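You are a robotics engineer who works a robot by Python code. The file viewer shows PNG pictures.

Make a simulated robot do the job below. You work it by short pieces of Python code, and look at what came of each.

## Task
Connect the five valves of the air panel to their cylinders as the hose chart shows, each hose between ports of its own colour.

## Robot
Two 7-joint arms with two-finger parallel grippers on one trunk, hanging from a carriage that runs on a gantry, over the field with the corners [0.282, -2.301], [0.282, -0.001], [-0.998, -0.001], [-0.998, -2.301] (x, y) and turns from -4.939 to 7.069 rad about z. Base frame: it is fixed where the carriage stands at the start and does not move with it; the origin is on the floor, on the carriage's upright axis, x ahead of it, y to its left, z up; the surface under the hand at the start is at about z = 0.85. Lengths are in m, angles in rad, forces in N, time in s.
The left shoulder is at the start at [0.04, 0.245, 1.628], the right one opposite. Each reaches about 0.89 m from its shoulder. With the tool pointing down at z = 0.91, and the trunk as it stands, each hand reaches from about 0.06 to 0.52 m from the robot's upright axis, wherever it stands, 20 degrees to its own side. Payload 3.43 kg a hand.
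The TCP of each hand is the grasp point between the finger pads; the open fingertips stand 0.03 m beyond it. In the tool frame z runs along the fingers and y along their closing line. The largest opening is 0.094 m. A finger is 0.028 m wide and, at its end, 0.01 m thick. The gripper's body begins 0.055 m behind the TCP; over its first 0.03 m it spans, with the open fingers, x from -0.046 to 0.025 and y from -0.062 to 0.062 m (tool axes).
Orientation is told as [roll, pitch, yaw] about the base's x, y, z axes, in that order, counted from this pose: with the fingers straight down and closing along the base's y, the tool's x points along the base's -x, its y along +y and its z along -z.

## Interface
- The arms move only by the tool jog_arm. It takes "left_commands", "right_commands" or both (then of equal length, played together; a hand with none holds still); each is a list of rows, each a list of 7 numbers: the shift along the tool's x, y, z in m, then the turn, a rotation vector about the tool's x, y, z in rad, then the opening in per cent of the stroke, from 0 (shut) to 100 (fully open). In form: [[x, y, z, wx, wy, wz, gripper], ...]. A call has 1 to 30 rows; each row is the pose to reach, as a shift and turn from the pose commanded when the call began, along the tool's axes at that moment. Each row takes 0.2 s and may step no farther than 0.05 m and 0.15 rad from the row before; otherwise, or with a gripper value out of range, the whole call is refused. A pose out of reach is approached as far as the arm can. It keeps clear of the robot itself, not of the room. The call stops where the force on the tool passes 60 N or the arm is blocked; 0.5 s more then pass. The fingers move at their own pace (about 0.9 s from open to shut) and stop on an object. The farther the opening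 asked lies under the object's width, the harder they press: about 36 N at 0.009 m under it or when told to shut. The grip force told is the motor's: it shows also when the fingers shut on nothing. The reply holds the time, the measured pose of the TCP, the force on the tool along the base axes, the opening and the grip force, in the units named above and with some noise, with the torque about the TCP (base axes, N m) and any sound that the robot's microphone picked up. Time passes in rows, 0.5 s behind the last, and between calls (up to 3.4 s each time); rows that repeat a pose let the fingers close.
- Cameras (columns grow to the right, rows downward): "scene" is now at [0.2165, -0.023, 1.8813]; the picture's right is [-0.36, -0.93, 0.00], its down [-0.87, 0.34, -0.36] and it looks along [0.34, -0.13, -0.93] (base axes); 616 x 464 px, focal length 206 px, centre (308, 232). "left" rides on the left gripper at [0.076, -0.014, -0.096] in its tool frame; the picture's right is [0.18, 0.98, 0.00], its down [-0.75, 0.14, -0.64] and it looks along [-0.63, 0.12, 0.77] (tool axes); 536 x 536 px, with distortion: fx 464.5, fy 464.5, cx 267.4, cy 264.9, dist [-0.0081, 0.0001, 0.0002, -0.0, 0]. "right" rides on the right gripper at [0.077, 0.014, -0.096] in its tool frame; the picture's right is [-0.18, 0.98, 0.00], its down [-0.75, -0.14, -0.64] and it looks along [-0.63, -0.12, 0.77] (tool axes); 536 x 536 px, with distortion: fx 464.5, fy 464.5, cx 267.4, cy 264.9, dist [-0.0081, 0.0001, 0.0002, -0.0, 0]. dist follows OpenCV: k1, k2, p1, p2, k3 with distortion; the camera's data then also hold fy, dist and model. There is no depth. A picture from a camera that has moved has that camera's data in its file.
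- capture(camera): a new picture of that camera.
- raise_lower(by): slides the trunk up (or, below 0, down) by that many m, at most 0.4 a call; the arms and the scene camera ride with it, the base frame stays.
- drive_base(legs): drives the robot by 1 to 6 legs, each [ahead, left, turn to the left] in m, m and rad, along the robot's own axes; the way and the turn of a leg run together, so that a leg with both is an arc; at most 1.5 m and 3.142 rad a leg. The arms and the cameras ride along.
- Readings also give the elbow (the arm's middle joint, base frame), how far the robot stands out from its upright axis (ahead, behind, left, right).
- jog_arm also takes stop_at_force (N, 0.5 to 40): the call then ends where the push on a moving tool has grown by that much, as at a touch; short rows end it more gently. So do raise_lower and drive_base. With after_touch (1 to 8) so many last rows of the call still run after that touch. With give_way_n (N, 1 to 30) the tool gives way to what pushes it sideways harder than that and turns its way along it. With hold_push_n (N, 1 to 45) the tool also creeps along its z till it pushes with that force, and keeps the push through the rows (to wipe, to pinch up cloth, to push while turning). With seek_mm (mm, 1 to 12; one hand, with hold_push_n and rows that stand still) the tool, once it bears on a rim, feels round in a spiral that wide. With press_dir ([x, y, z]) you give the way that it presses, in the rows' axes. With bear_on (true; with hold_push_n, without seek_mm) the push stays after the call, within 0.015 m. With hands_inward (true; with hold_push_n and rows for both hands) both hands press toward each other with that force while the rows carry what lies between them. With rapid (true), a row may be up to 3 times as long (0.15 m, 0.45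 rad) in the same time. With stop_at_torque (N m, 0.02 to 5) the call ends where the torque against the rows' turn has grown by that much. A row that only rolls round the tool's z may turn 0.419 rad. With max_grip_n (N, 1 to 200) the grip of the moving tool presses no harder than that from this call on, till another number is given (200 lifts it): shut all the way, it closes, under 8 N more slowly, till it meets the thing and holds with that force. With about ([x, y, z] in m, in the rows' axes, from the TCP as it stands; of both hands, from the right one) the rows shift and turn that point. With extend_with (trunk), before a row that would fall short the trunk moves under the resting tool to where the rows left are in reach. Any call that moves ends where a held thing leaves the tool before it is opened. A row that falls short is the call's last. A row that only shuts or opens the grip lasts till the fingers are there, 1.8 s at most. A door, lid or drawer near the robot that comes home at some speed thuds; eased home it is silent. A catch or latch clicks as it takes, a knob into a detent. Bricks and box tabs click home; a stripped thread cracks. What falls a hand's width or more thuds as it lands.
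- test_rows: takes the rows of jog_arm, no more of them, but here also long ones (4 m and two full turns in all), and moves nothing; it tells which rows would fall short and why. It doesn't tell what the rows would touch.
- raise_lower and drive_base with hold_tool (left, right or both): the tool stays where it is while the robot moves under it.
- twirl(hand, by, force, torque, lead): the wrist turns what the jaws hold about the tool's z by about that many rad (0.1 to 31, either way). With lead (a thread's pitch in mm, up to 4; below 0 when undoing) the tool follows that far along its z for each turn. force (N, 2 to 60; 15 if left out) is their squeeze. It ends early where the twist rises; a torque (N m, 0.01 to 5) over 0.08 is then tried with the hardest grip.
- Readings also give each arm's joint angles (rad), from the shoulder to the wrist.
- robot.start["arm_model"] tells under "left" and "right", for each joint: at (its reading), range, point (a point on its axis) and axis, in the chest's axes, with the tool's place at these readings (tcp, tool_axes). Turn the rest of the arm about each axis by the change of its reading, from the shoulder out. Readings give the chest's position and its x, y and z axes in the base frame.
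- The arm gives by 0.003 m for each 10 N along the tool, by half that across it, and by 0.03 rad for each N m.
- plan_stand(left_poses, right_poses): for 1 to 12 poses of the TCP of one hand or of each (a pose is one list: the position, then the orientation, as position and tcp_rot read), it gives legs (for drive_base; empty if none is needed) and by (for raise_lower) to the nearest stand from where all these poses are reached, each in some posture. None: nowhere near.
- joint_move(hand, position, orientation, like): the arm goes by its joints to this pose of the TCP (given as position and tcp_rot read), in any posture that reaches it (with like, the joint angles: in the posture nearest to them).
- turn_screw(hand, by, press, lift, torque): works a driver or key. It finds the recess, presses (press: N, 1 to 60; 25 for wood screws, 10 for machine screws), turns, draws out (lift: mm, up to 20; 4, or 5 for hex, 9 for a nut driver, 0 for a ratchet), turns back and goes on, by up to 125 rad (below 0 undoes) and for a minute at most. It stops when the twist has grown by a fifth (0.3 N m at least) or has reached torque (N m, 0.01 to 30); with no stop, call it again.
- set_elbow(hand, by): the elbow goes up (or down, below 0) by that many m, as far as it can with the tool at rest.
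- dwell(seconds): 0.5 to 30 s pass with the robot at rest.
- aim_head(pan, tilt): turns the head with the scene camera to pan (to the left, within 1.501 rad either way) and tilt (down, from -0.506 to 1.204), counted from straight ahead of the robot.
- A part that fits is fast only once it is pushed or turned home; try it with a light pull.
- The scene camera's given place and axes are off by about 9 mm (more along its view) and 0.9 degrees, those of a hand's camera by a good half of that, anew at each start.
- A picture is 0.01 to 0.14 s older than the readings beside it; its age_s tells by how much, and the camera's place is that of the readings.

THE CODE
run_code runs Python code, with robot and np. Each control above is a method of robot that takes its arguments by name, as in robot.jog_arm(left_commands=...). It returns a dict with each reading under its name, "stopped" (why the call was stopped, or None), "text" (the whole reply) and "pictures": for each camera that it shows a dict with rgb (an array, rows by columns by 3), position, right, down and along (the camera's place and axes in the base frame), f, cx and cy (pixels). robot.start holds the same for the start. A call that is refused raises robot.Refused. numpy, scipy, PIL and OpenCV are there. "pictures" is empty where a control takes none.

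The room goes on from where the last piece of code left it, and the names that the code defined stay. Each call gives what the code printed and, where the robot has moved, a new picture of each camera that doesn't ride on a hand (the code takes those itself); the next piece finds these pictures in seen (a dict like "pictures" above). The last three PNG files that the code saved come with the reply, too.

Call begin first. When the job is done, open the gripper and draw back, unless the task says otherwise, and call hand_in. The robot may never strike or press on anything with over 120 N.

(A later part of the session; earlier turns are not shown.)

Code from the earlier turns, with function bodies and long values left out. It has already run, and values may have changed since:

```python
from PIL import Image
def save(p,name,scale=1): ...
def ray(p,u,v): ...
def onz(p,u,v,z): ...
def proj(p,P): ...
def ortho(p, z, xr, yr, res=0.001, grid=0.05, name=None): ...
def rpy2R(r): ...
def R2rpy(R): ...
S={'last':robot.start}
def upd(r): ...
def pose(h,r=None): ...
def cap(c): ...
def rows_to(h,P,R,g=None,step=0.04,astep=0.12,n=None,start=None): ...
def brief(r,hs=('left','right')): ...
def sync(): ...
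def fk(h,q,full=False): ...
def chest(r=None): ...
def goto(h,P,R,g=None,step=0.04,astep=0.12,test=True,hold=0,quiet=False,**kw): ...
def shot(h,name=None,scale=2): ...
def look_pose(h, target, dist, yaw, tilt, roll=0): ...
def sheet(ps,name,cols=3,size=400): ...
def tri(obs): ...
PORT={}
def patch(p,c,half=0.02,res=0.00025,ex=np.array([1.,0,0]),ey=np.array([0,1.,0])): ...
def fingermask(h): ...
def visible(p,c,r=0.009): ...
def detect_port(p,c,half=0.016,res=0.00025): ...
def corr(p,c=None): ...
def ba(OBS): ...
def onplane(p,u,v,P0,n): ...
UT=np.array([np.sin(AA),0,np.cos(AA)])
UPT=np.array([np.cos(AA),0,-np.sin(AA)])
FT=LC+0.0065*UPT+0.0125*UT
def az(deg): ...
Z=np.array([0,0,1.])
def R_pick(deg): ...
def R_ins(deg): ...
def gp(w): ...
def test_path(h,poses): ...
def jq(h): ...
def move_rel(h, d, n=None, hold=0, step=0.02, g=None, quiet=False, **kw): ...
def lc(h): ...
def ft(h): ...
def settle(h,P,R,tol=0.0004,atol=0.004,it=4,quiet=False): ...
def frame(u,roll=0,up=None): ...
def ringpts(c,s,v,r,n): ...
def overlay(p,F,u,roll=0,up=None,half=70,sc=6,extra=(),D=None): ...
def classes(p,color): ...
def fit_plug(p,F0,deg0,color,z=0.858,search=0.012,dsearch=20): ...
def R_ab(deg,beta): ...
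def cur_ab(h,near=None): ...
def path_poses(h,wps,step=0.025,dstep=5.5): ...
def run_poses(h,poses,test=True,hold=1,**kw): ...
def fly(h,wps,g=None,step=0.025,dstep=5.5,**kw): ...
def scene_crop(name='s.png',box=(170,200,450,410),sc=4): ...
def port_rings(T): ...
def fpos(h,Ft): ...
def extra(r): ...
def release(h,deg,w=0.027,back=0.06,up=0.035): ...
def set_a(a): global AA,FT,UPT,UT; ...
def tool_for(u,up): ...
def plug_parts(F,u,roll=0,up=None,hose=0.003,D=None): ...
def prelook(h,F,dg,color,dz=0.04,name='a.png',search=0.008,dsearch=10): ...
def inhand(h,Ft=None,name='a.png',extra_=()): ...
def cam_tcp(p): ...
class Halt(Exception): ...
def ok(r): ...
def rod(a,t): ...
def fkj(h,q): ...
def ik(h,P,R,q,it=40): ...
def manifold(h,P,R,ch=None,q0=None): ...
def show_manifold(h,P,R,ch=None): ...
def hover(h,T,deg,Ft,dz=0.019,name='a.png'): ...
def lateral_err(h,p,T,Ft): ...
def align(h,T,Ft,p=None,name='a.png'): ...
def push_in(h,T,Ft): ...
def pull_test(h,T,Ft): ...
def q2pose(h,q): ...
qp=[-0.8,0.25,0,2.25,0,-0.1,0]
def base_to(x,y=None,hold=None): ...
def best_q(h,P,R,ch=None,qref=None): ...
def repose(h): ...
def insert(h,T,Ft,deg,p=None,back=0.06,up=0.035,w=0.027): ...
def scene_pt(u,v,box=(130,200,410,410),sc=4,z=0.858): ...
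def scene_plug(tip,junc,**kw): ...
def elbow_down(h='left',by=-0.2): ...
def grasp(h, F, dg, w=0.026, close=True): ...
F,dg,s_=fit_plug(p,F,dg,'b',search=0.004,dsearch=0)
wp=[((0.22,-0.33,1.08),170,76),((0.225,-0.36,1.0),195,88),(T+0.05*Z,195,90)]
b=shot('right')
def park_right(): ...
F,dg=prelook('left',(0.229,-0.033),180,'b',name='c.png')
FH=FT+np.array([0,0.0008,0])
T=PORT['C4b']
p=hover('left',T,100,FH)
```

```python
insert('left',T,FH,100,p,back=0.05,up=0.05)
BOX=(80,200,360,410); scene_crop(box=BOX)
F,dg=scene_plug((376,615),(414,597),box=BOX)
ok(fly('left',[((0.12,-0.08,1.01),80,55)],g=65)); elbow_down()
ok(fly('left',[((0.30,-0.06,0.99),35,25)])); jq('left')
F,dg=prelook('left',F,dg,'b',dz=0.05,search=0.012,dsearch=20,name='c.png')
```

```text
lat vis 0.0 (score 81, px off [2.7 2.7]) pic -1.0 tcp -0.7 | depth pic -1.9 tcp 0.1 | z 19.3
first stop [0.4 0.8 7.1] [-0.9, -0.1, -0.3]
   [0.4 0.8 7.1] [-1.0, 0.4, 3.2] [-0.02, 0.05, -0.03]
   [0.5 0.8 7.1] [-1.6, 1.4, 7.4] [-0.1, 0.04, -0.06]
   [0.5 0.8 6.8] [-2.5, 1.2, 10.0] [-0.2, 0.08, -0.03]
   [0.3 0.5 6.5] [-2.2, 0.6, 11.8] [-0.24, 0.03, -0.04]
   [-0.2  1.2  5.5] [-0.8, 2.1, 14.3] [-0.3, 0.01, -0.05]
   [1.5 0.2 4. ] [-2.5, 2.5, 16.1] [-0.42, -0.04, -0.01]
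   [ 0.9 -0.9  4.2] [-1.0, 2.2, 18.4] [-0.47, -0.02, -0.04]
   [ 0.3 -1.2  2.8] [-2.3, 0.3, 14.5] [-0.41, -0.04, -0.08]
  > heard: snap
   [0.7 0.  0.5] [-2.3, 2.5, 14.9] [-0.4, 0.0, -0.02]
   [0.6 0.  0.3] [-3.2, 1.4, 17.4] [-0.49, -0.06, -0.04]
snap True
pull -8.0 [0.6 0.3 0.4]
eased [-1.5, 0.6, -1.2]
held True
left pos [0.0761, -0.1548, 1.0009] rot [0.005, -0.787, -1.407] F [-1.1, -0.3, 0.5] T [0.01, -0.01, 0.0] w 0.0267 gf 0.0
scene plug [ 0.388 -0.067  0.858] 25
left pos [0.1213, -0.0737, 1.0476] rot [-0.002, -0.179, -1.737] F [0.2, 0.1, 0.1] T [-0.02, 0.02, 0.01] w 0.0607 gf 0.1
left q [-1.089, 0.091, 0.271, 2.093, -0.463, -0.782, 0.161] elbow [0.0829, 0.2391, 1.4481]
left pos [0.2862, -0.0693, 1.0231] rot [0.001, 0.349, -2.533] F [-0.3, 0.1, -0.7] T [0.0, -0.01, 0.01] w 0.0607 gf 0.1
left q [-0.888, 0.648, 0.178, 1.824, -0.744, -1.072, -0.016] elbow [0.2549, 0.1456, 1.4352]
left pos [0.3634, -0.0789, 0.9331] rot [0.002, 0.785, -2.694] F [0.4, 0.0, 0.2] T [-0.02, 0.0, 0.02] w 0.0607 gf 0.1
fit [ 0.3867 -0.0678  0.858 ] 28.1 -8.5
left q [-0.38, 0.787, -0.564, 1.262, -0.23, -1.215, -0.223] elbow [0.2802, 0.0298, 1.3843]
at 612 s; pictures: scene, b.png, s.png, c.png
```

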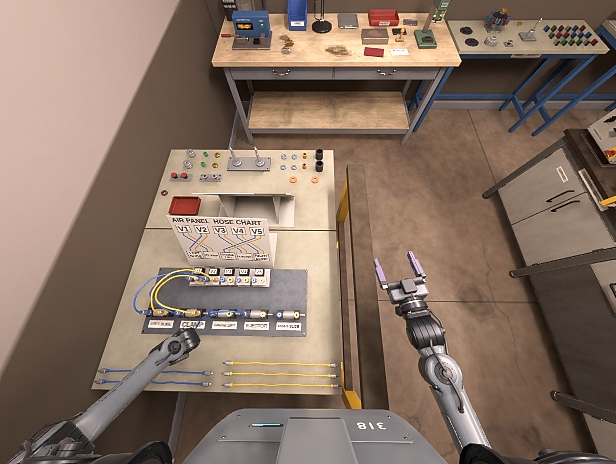

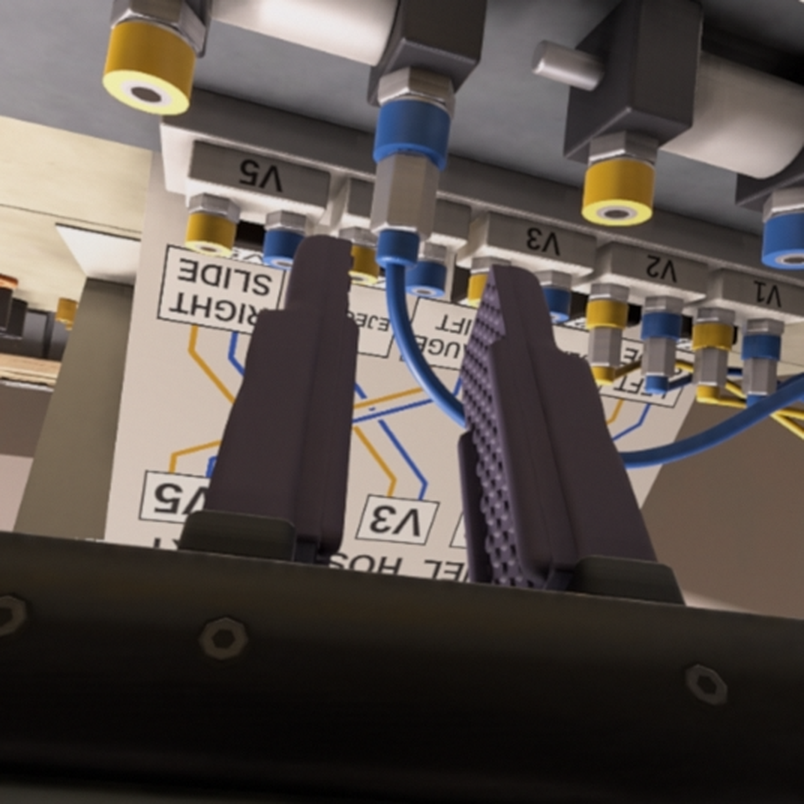

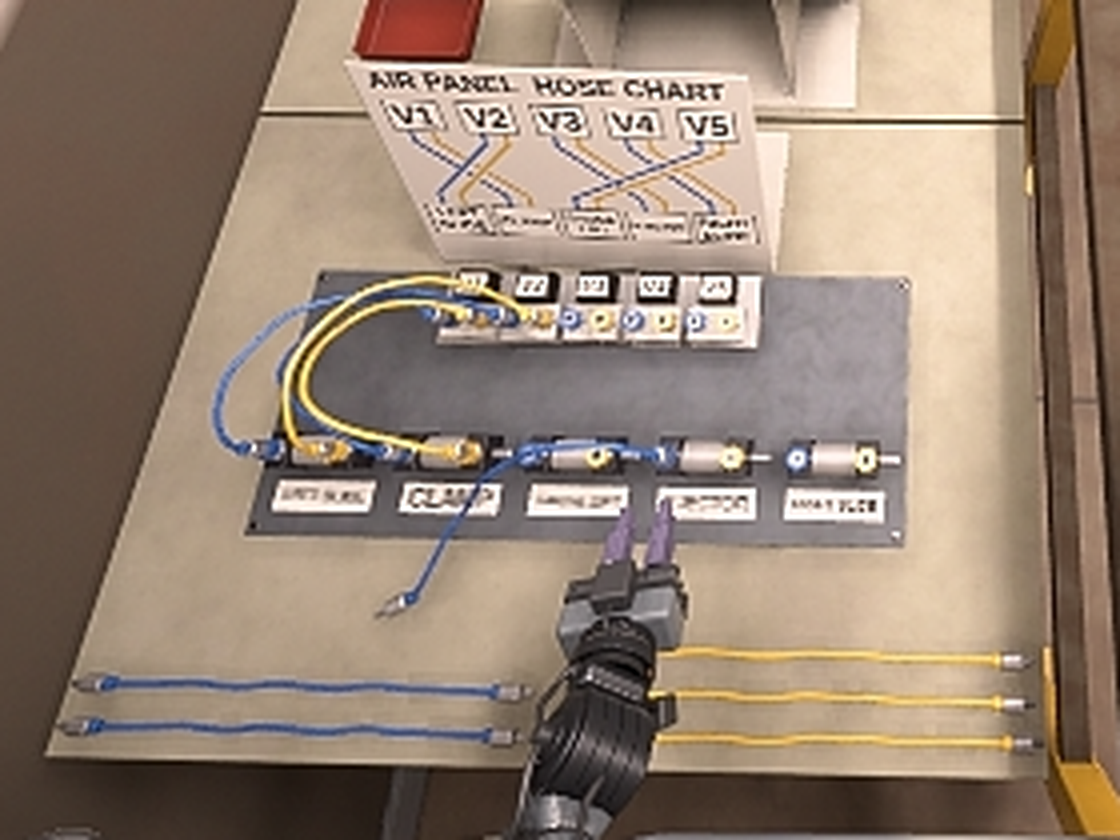

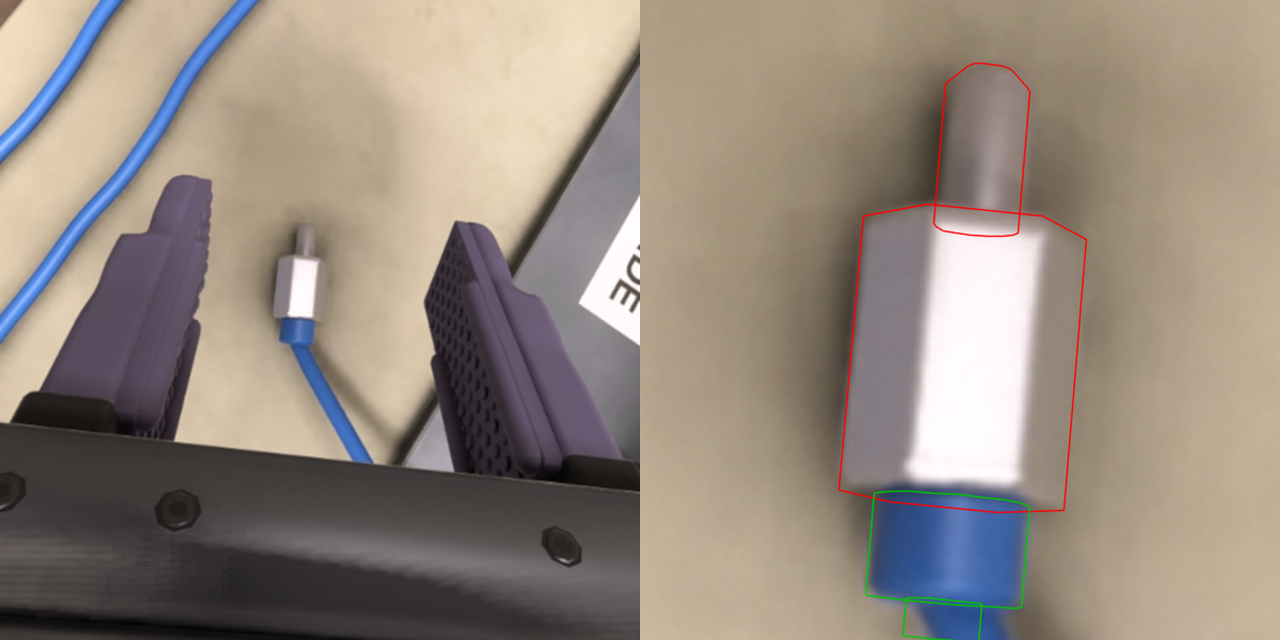

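```python
ok(grasp('left',F,dg,0.030))
FH=FT+np.array([0,0.0008,0]); T=PORT['V3b']
p=inhand('left',FH,'b.png')
ok(fly('left',[((F[0],F[1],0.90),dg,0),((0.385,-0.06,1.03),55,45),((0.35,-0.135,1.17),85,65)],step=0.02,dstep=4)); jq('left')
scene_crop(box=BOX,name='c.png')
wp=[((0.31,-0.30,1.19),110,70),((0.19,-0.39,1.12),150,72)]
ok(fly('left',wp,step=0.015,dstep=4)); jq('left')
scene_crop(box=BOX)
```

```text
lc [ 0.3718 -0.0735  0.8506] err [-0.2  1.3 -0.6] None
left pos [0.3618, -0.0804, 0.8822] rot [0.002, 0.787, -2.646] F [-0.3, 0.4, -0.3] T [-0.02, 0.0, -0.04] w 0.0168 gf 35.8
left pos [0.3515, -0.1225, 1.2052] rot [-0.001, -0.344, -1.666] F [1.0, -0.1, -0.1] T [-0.03, 0.0, 0.02] w 0.0168 gf 35.8
left q [-0.99, 0.394, 1.075, 2.058, -1.339, -0.353, 0.792] elbow [0.2013, 0.202, 1.4496]
left pos [0.1793, -0.386, 1.1553] rot [-0.006, -0.473, -0.516] F [-0.2, 1.0, -0.8] T [0.02, -0.03, 0.0] w 0.0168 gf 35.8
left q [-0.154, 0.443, 0.01, 1.943, -1.065, -1.552, 2.213] elbow [0.1972, -0.0235, 1.3215]
at 629 s; pictures: scene, b.png, c.png, s.png
```

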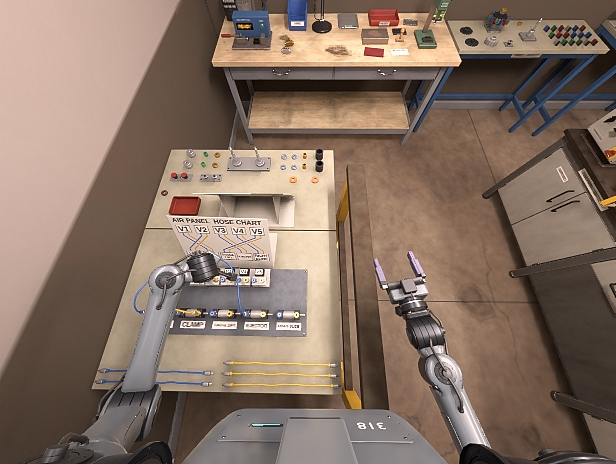

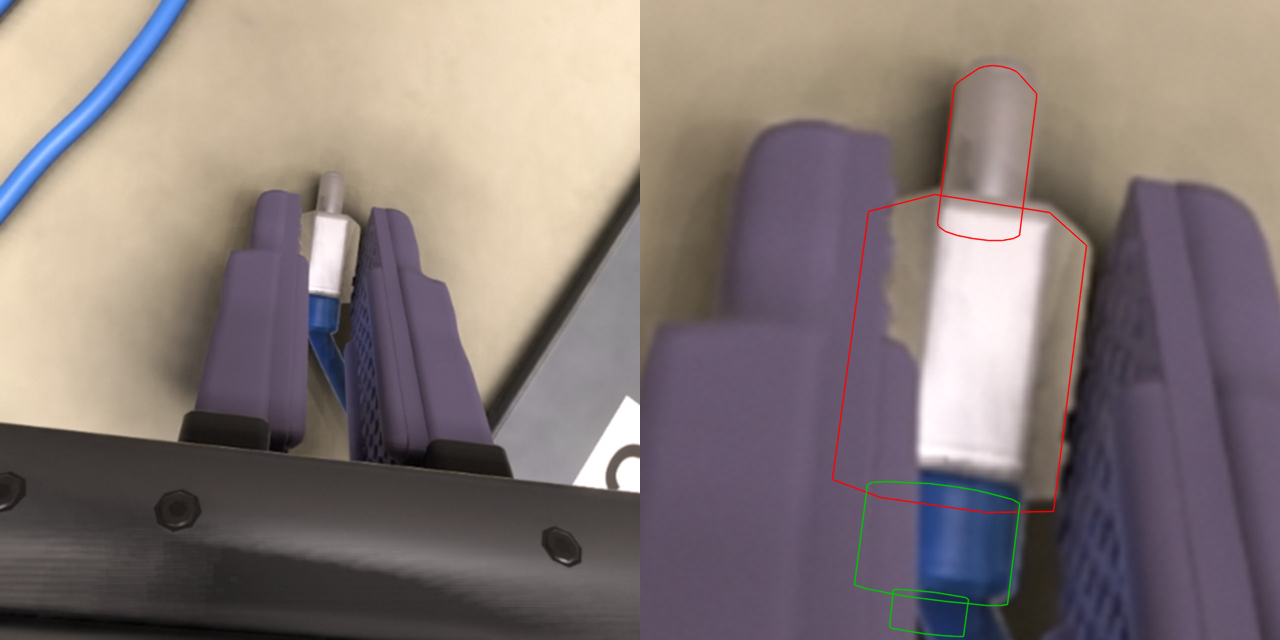

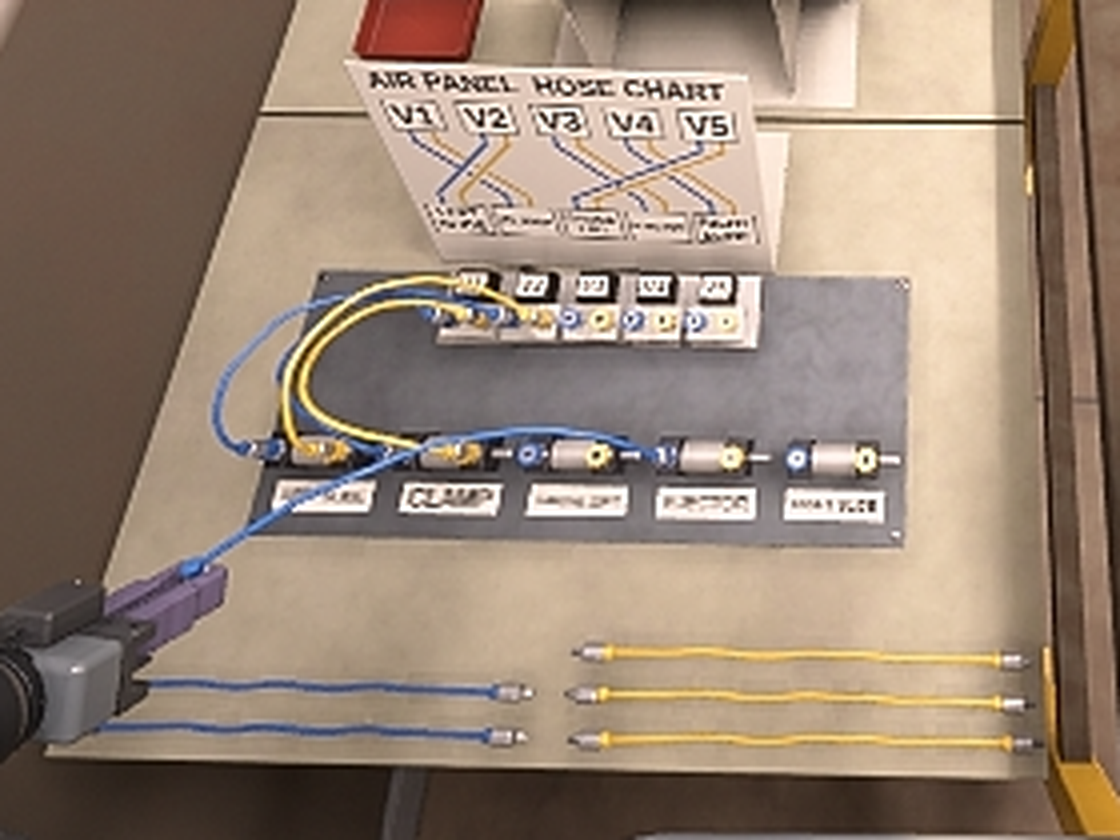

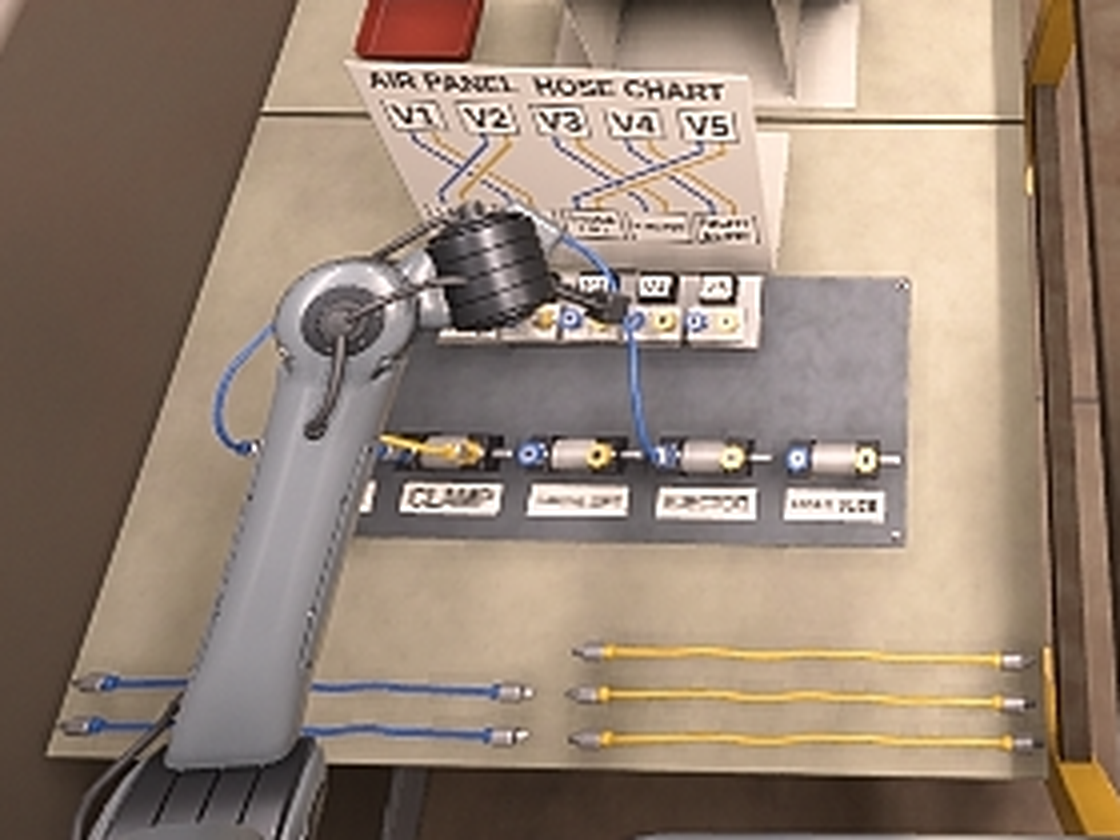

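```python
FH=FH+0.0006*UT+0.0004*UPT
wp=[((0.09,-0.31,1.19),110,70),((0.0,-0.27,1.12),95,68),((-0.03,-0.28,1.06),95,70)]
ok(fly('left',wp,step=0.015,dstep=4)); jq('left')
scene_crop(box=BOX,name='a.png')
wp=[((0.04,-0.35,1.02),120,72),((0.12,-0.38,1.01),160,78),((0.18,-0.375,1.0),192,88),(T+0.05*Z,195,90)]
ps_=path_poses('left',wp,0.03,8); print(len(ps_),test_path('left',ps_[:30]))
```

```text
left pos [-0.0316, -0.2667, 1.0953] rot [0.004, -0.426, -1.48] F [-0.1, -0.4, -0.2] T [0.03, 0.03, -0.01] w 0.0168 gf 35.4
left q [0.682, 0.838, -1.888, 2.112, -0.082, -1.278, 1.929] elbow [0.284, -0.1908, 1.4295]
17 every row is in reach
at 634 s; pictures: scene, a.png
```

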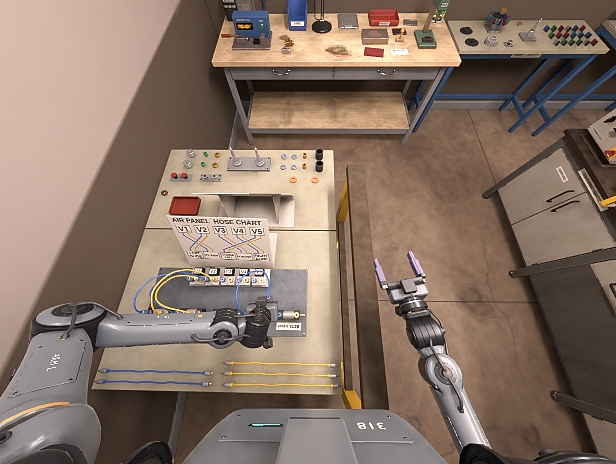

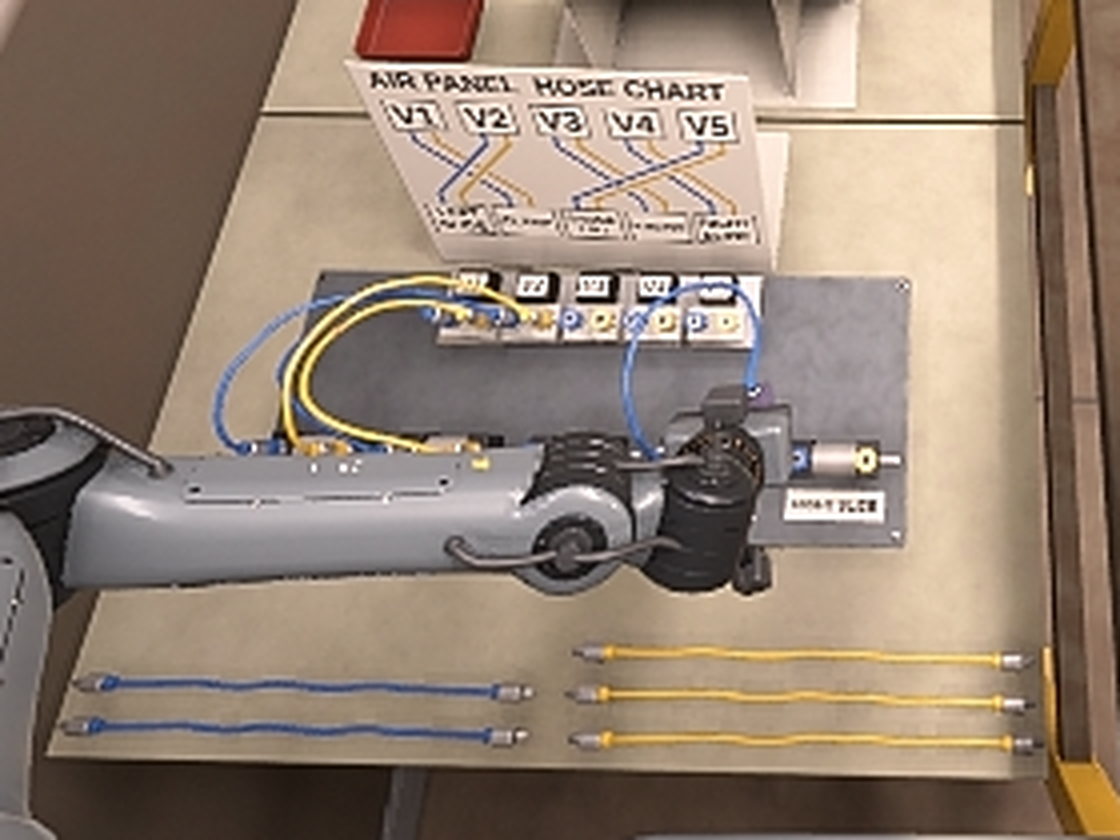

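```python
ok(fly('left',wp,step=0.015,dstep=4)); jq('left')
p=hover('left',T+np.array([0,0.0012,0]),195,FH); scene_crop(box=BOX)
```

```text
left pos [0.1916, -0.3789, 1.001] rot [-0.008, -0.779, 0.262] F [0.5, -0.1, -0.1] T [-0.01, 0.01, -0.03] w 0.0168 gf 35.7
left q [0.216, 0.473, -0.777, 1.194, -0.002, -1.649, 2.423] elbow [0.1877, -0.1316, 1.3304]
settle 0 [0.8 0.5 0.3] [ 0.002  0.003 -0.002]
at 643 s; pictures: scene, a.png, s.png
```

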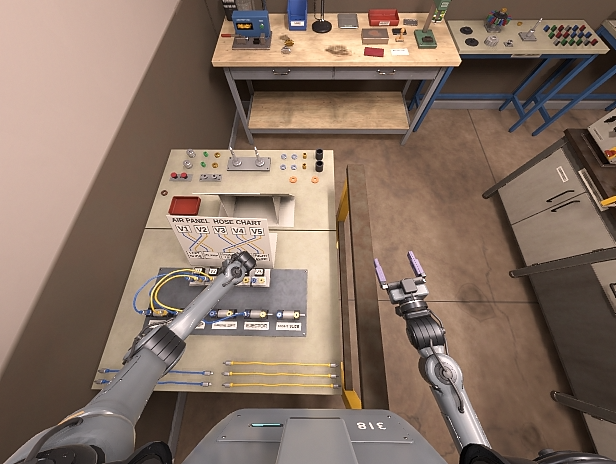

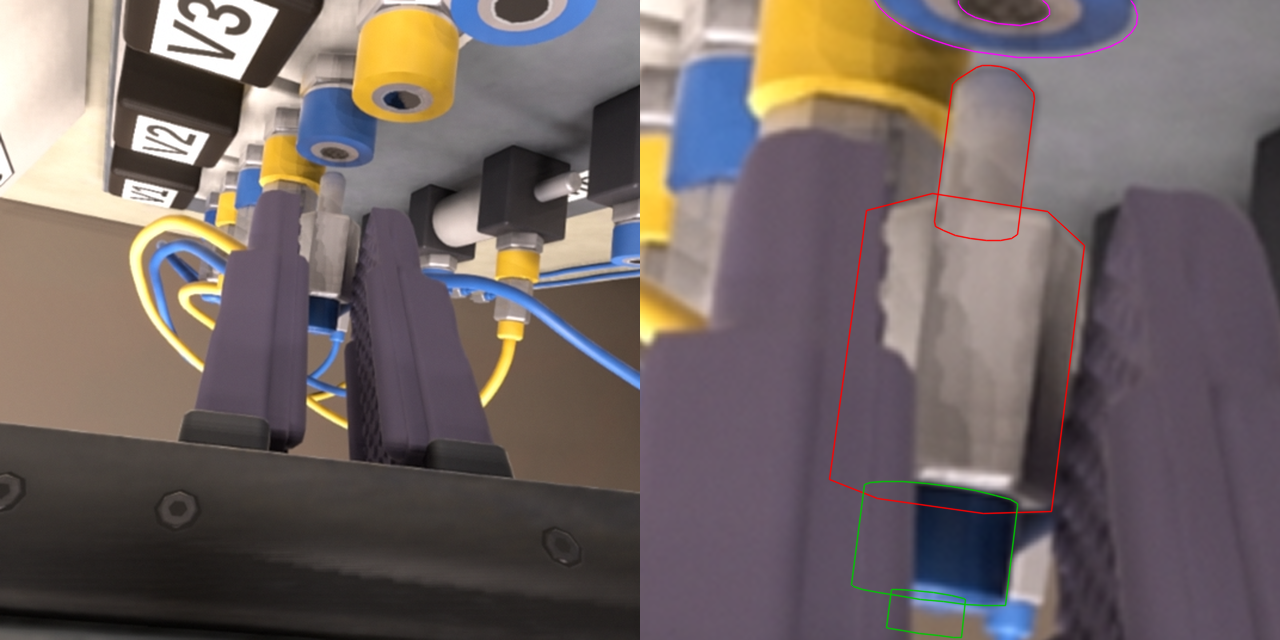

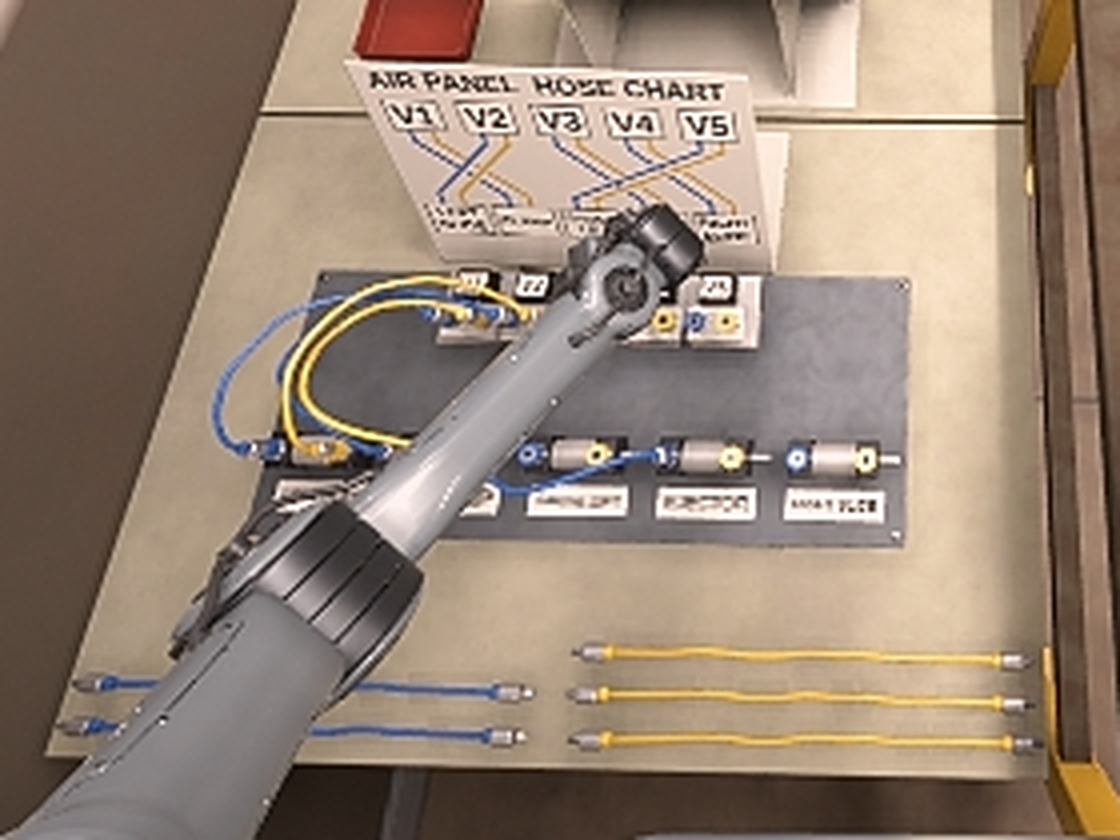

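```python
insert('left',T,FH,195,p,back=0.04,up=0.055)
ok(fly('left',[((0.11,-0.34,1.05),170,70),((0.05,-0.22,1.09),110,60),((0.05,-0.10,1.05),90,55)],g=100)); elbow_down()
scene_crop(box=BOX)
```

```text
lat vis -0.3 (score 53, px off [2.6 0.7]) pic -1.2 tcp -1.3 | depth pic 0.3 tcp 1.3 | z 19.3
first stop [-0.2  1.5  6.9] [-0.5, -0.2, -0.6]
   [-0.2  1.5  7. ] [0.2, 0.4, 3.9] [0.06, -0.08, 0.04]
   [-0.2  1.5  6.9] [-0.9, 2.0, 6.3] [0.11, -0.16, 0.07]
   [-0.   2.9  6.6] [-1.5, 3.0, 11.5] [0.15, -0.21, 0.06]
   [0.  2.9 6.4] [-0.5, 1.3, 11.0] [0.11, -0.26, 0.04]
   [-0.6  0.1  5.3] [-1.4, 2.6, 16.1] [0.24, -0.31, 0.07]
   [0.4 1.6 3.4] [-2.1, 3.2, 13.4] [0.19, -0.25, 0.1]
  > heard: snap
   [-0.8  0.9  2.1] [-2.2, 3.4, 14.0] [0.18, -0.28, 0.08]
   [-1.   0.9  1.7] [-1.9, 3.8, 15.4] [0.22, -0.33, 0.1]
   [-1.1  0.7 -0.7] [-2.3, 4.0, 17.9] [0.25, -0.41, 0.13]
snap True
pull -7.5 [-0.2  2.4  0.1]
eased [-0.8, 0.2, -0.6]
held True
left pos [0.1534, -0.3857, 1.0094] rot [-0.005, -0.79, 0.264] F [-0.3, 0.3, 0.2] T [0.02, 0.0, 0.0] w 0.027 gf 0.1
left pos [0.0518, -0.0961, 1.0876] rot [-0.006, -0.174, -1.564] F [0.0, -0.2, -0.7] T [-0.01, 0.01, 0.0] w 0.0935 gf 0.1
left q [-0.937, 0.808, -0.499, 2.262, 0.26, -0.986, 0.684] elbow [0.2838, 0.1418, 1.4587]
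at 667 s; pictures: scene, a.png, b.png, s.png
```

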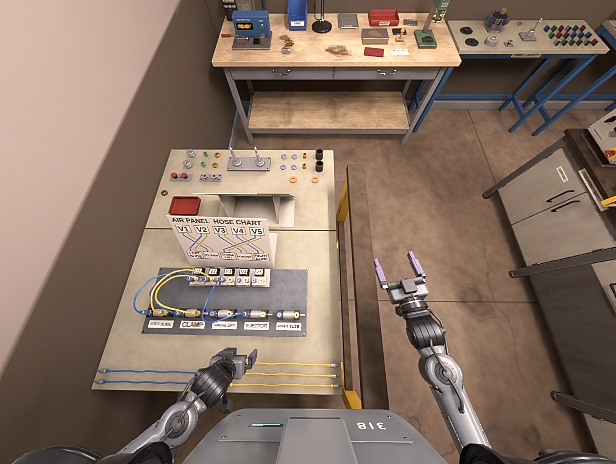

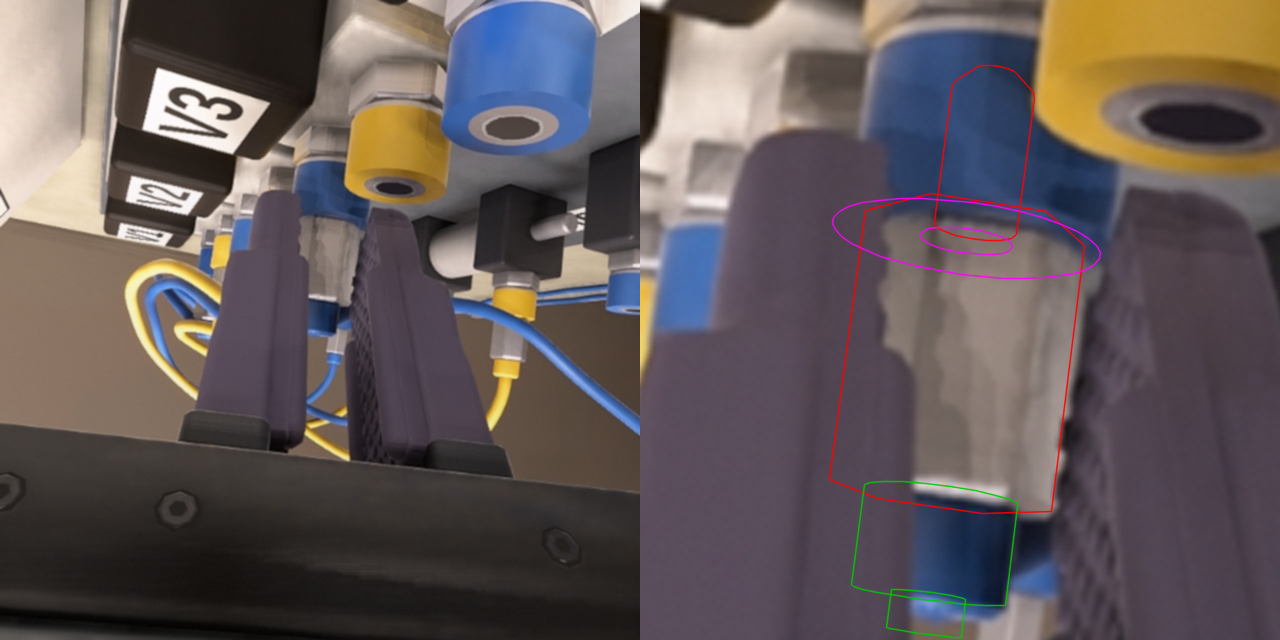

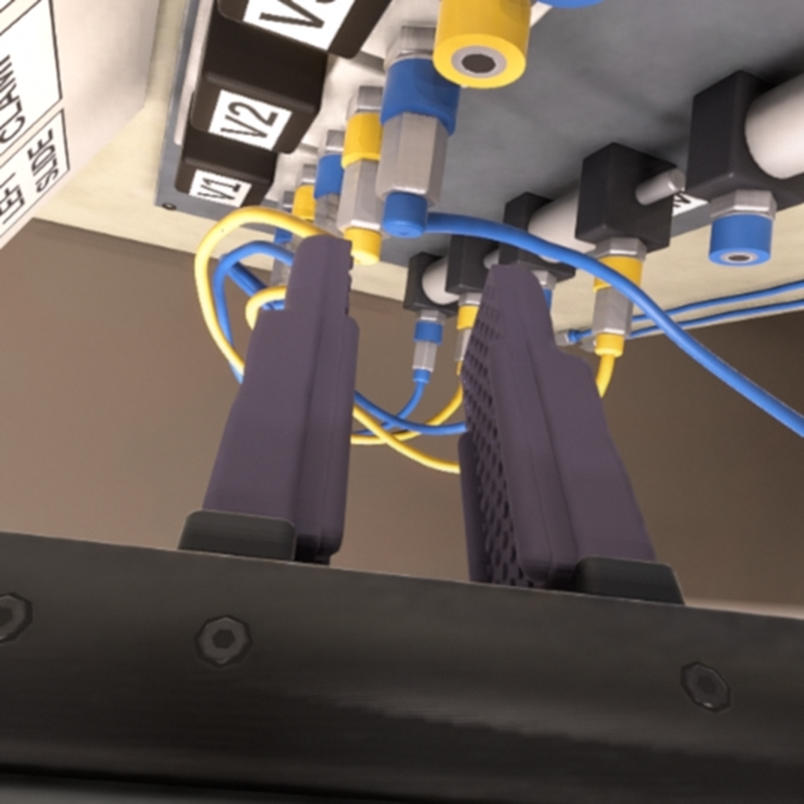

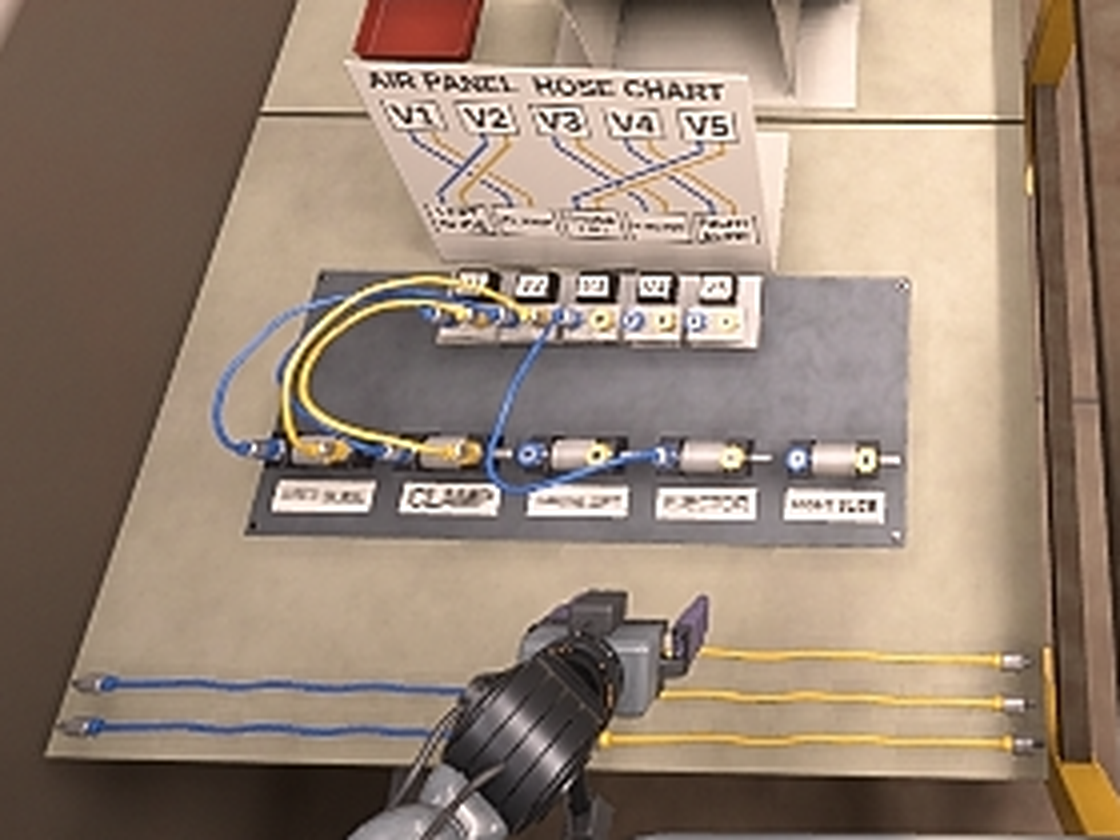

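```python
base_to(-0.38,-0.005); brief(S['last'],('left',))
ok(fly('left',[((0.0,-0.06,0.99),50,40)])); elbow_down()
ok(fly('left',[((0.12,-0.04,0.95),10,20)],g=65)); jq('left')
F,dg=prelook('left',(0.168,-0.033),0,'y',name='c.png')
ok(grasp('left',F,dg,0.026))
FH=FT+np.array([0,0.0008,0]); T=PORT['C4y']
p=inhand('left',FH,'b.png')
ok(fly('left',[((F[0],F[1],0.89),dg,0),((0.11,-0.08,0.95),10,35)],step=0.015,dstep=4)); jq('left')
base_to(-0.29,-0.005); brief(S['last'],('left',))
ok(fly('left',[((0.09,-0.11,0.98),50,70),((0.025,-0.18,0.98),85,88),(T+0.04*Z,90,90)],step=0.015,dstep=4)); jq('left')
p=hover('left',T,90,FH); scene_crop(box=BOX)
```

```text
base [-0.3771, -0.0035, -1.558] None
left pos [-0.1284, -0.091, 1.0863] rot [-0.006, -0.172, -1.566] F [-0.2, 0.3, -0.8] T [-0.02, -0.02, -0.01] w 0.0935 gf 0.0
left pos [-0.0031, -0.0634, 1.0278] rot [0.001, 0.087, -2.27] F [0.2, 1.2, -0.6] T [-0.06, -0.02, 0.01] w 0.0935 gf 0.1
left q [-0.833, -0.171, 0.55, 1.993, -0.553, -1.161, -0.705] elbow [-0.1746, 0.1938, 1.382]
left pos [0.1014, -0.0436, 0.9819] rot [0.004, 0.437, -2.966] F [-0.1, 0.6, -0.6] T [0.0, 0.01, 0.04] w 0.0616 gf 0.0
left q [-0.925, 0.564, -0.068, 1.742, 0.147, -0.984, -1.052] elbow [0.0462, 0.1793, 1.4321]
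left pos [0.1402, -0.0323, 0.9233] rot [-0.002, 0.783, -3.139] F [-0.5, -0.9, 0.4] T [-0.02, 0.02, -0.01] w 0.0616 gf 0.0
fit [ 0.1685 -0.0325  0.858 ] 0.6 -9.2
left q [-0.572, 0.613, -0.653, 1.26, 0.777, -0.922, -1.255] elbow [0.0506, 0.0993, 1.3724]
lc [ 0.1505 -0.0323  0.8503] err [-1.8 -0.5 -1. ] None
left pos [0.1388, -0.0326, 0.8813] rot [0.0, 0.793, -3.128] F [0.7, 0.0, -0.5] T [0.02, -0.01, 0.01] w 0.0167 gf 35.8
left pos [0.1019, -0.0814, 0.9848] rot [-0.003, 0.175, -2.976] F [0.1, -0.1, -0.9] T [-0.05, -0.02, 0.02] w 0.0167 gf 36.1
left q [-0.864, 0.475, 0.262, 1.719, -0.536, -0.859, -0.829] elbow [0.0303, 0.168, 1.4117]
base [-0.2852, 0.0011, -1.556] None
left pos [0.1905, -0.0839, 0.9855] rot [-0.003, 0.175, -2.976] F [0.6, 0.0, -1.0] T [-0.02, 0.04, 0.04] w 0.0167 gf 36.3
left pos [0.0168, -0.2026, 0.9936] rot [0.002, -0.785, -1.576] F [0.1, -0.7, 0.4] T [0.02, -0.02, -0.03] w 0.0167 gf 35.9
left q [-0.637, 0.71, -0.693, 1.689, 0.599, -0.206, 0.637] elbow [0.1647, 0.1057, 1.3975]
settle 1 [ 0.2 -0.9  0. ] [-0.002  0.001  0.003]
at 698 s; pictures: scene, b.png, a.png, s.png
```

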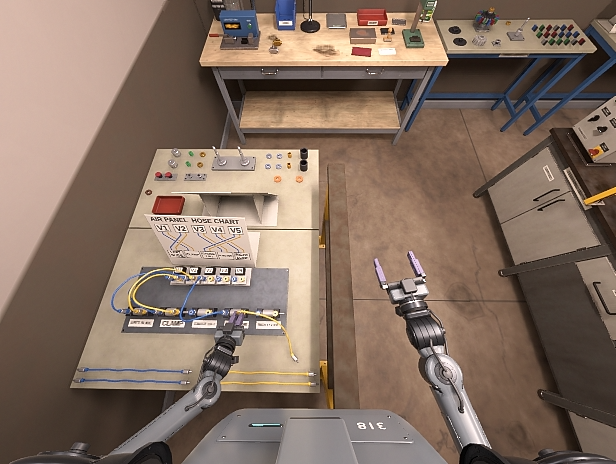

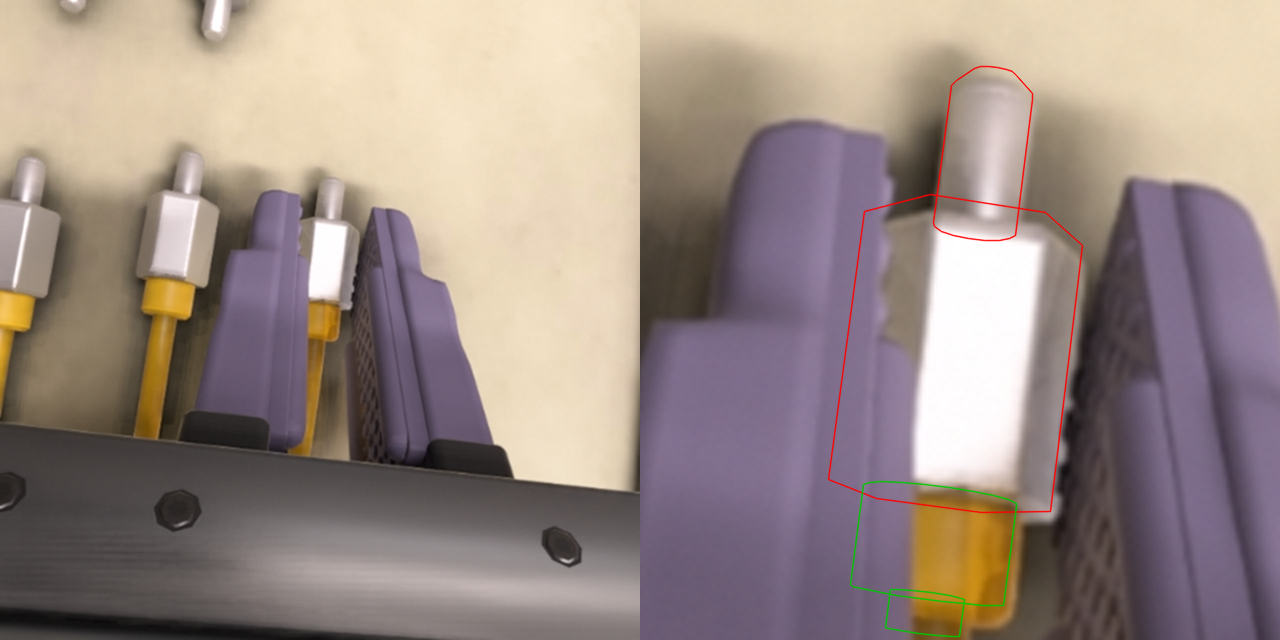

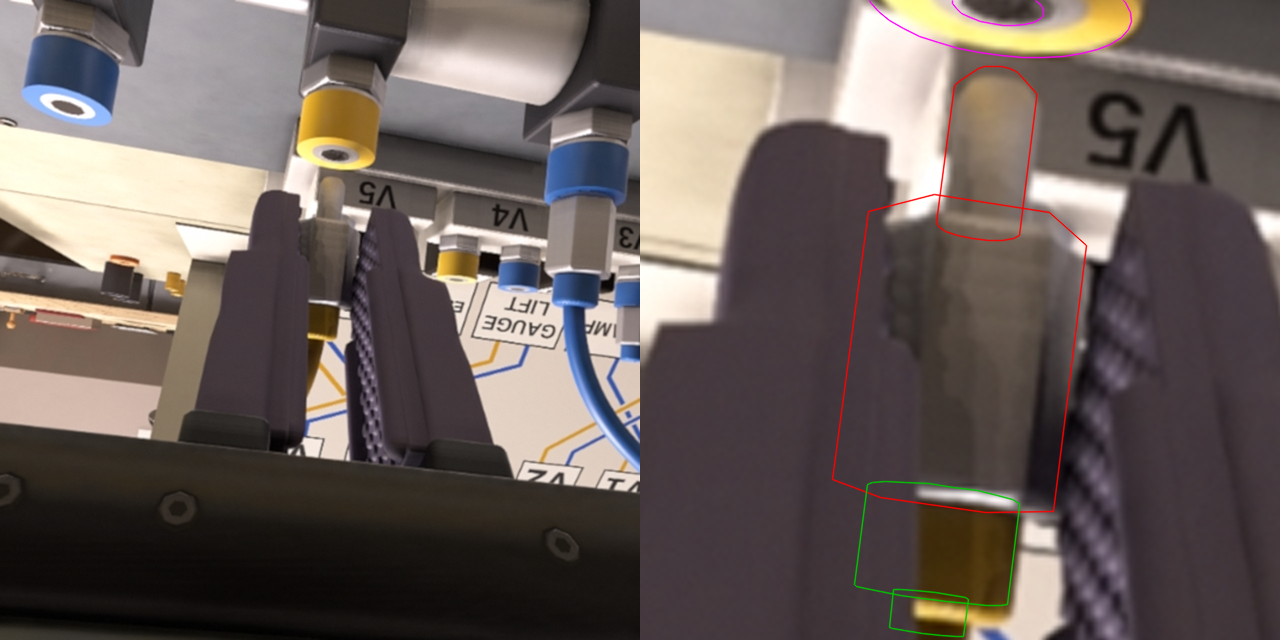

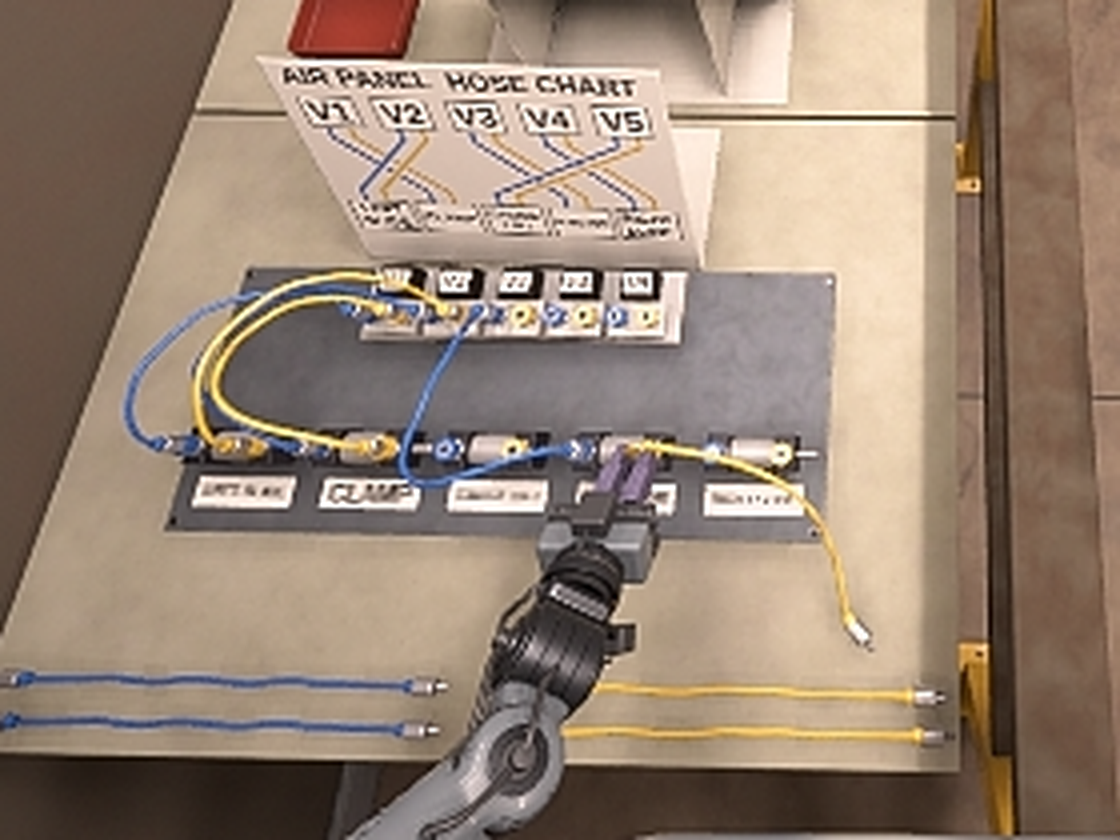

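```python
FH=FH-0.0006*UT+0.0008*UPT
insert('left',T,FH,90,p,back=0.05,up=0.05)
scene_crop(box=BOX)
F,dg=scene_plug((872,650),(848,621),box=BOX); dg%=360
ok(fly('left',[((-0.02,-0.07,1.01),100,55),((-0.17,-0.04,0.99),130,25)],g=65)); jq('left')
ok(fly('left',[((F[0],F[1],0.91),140,0)],g=65,hold=3)); jq('left')
p=corr(shot('left')); F,dg,s_=fit_plug(p,F,dg,'y',search=0.012,dsearch=20); print(F,dg,s_)
sheet([p['rgb'],overlay(p,F,az(dg),half=60,sc=5)],'c.png',cols=2,size=640)
```

```text
lat vis -0.1 (score 96, px off [ 2.2 -0.4]) pic -0.8 tcp -0.3 | depth pic -1.2 tcp 0.2 | z 19.7
first stop [-0.6  1.2  5.4] [0.1, 0.1, -0.3]
   [-0.6  1.2  5.4] [-0.2, 0.3, 3.7] [-0.07, 0.04, -0.04]
   [-0.6  1.2  5.4] [0.3, 0.7, 5.9] [-0.11, 0.0, -0.03]
   [-0.2  0.3  5.5] [-0.6, 2.8, 10.9] [-0.17, 0.03, 0.02]
   [-0.3  0.3  5.3] [-0.9, 1.5, 11.5] [-0.23, -0.02, -0.03]
   [0.1 1.5 4.3] [-0.3, 3.4, 15.8] [-0.23, 0.05, -0.02]
   [-0.5 -0.3  2.4] [0.1, 1.3, 11.1] [-0.21, -0.02, -0.02]
   [-0.5 -0.2  2.2] [0.2, 3.1, 13.9] [-0.16, 0.02, -0.04]
   [-0.4 -0.3  2.1] [1.0, 3.8, 20.6] [-0.25, 0.04, -0.03]
   [-0.4 -0.2  2.2] [-0.8, 4.9, 24.3] [-0.31, 0.05, -0.03]
snap False
held False
Traceback (most recent call last):
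  File "code84", line 3, in <module>
    insert('left',T,FH,90,p,back=0.05,up=0.05)
    ~~~~~~^^^^^^^^^^^^^^^^^^^^^^^^^^^^^^^^^^^^
  File "code53", line 7, in insert
    if not held: raise Halt('not seated')
                 ^^^^^^^^^^^^^^^^^^^^^^^^
Halt: not seated
at 708 s; pictures: scene, a.png
```

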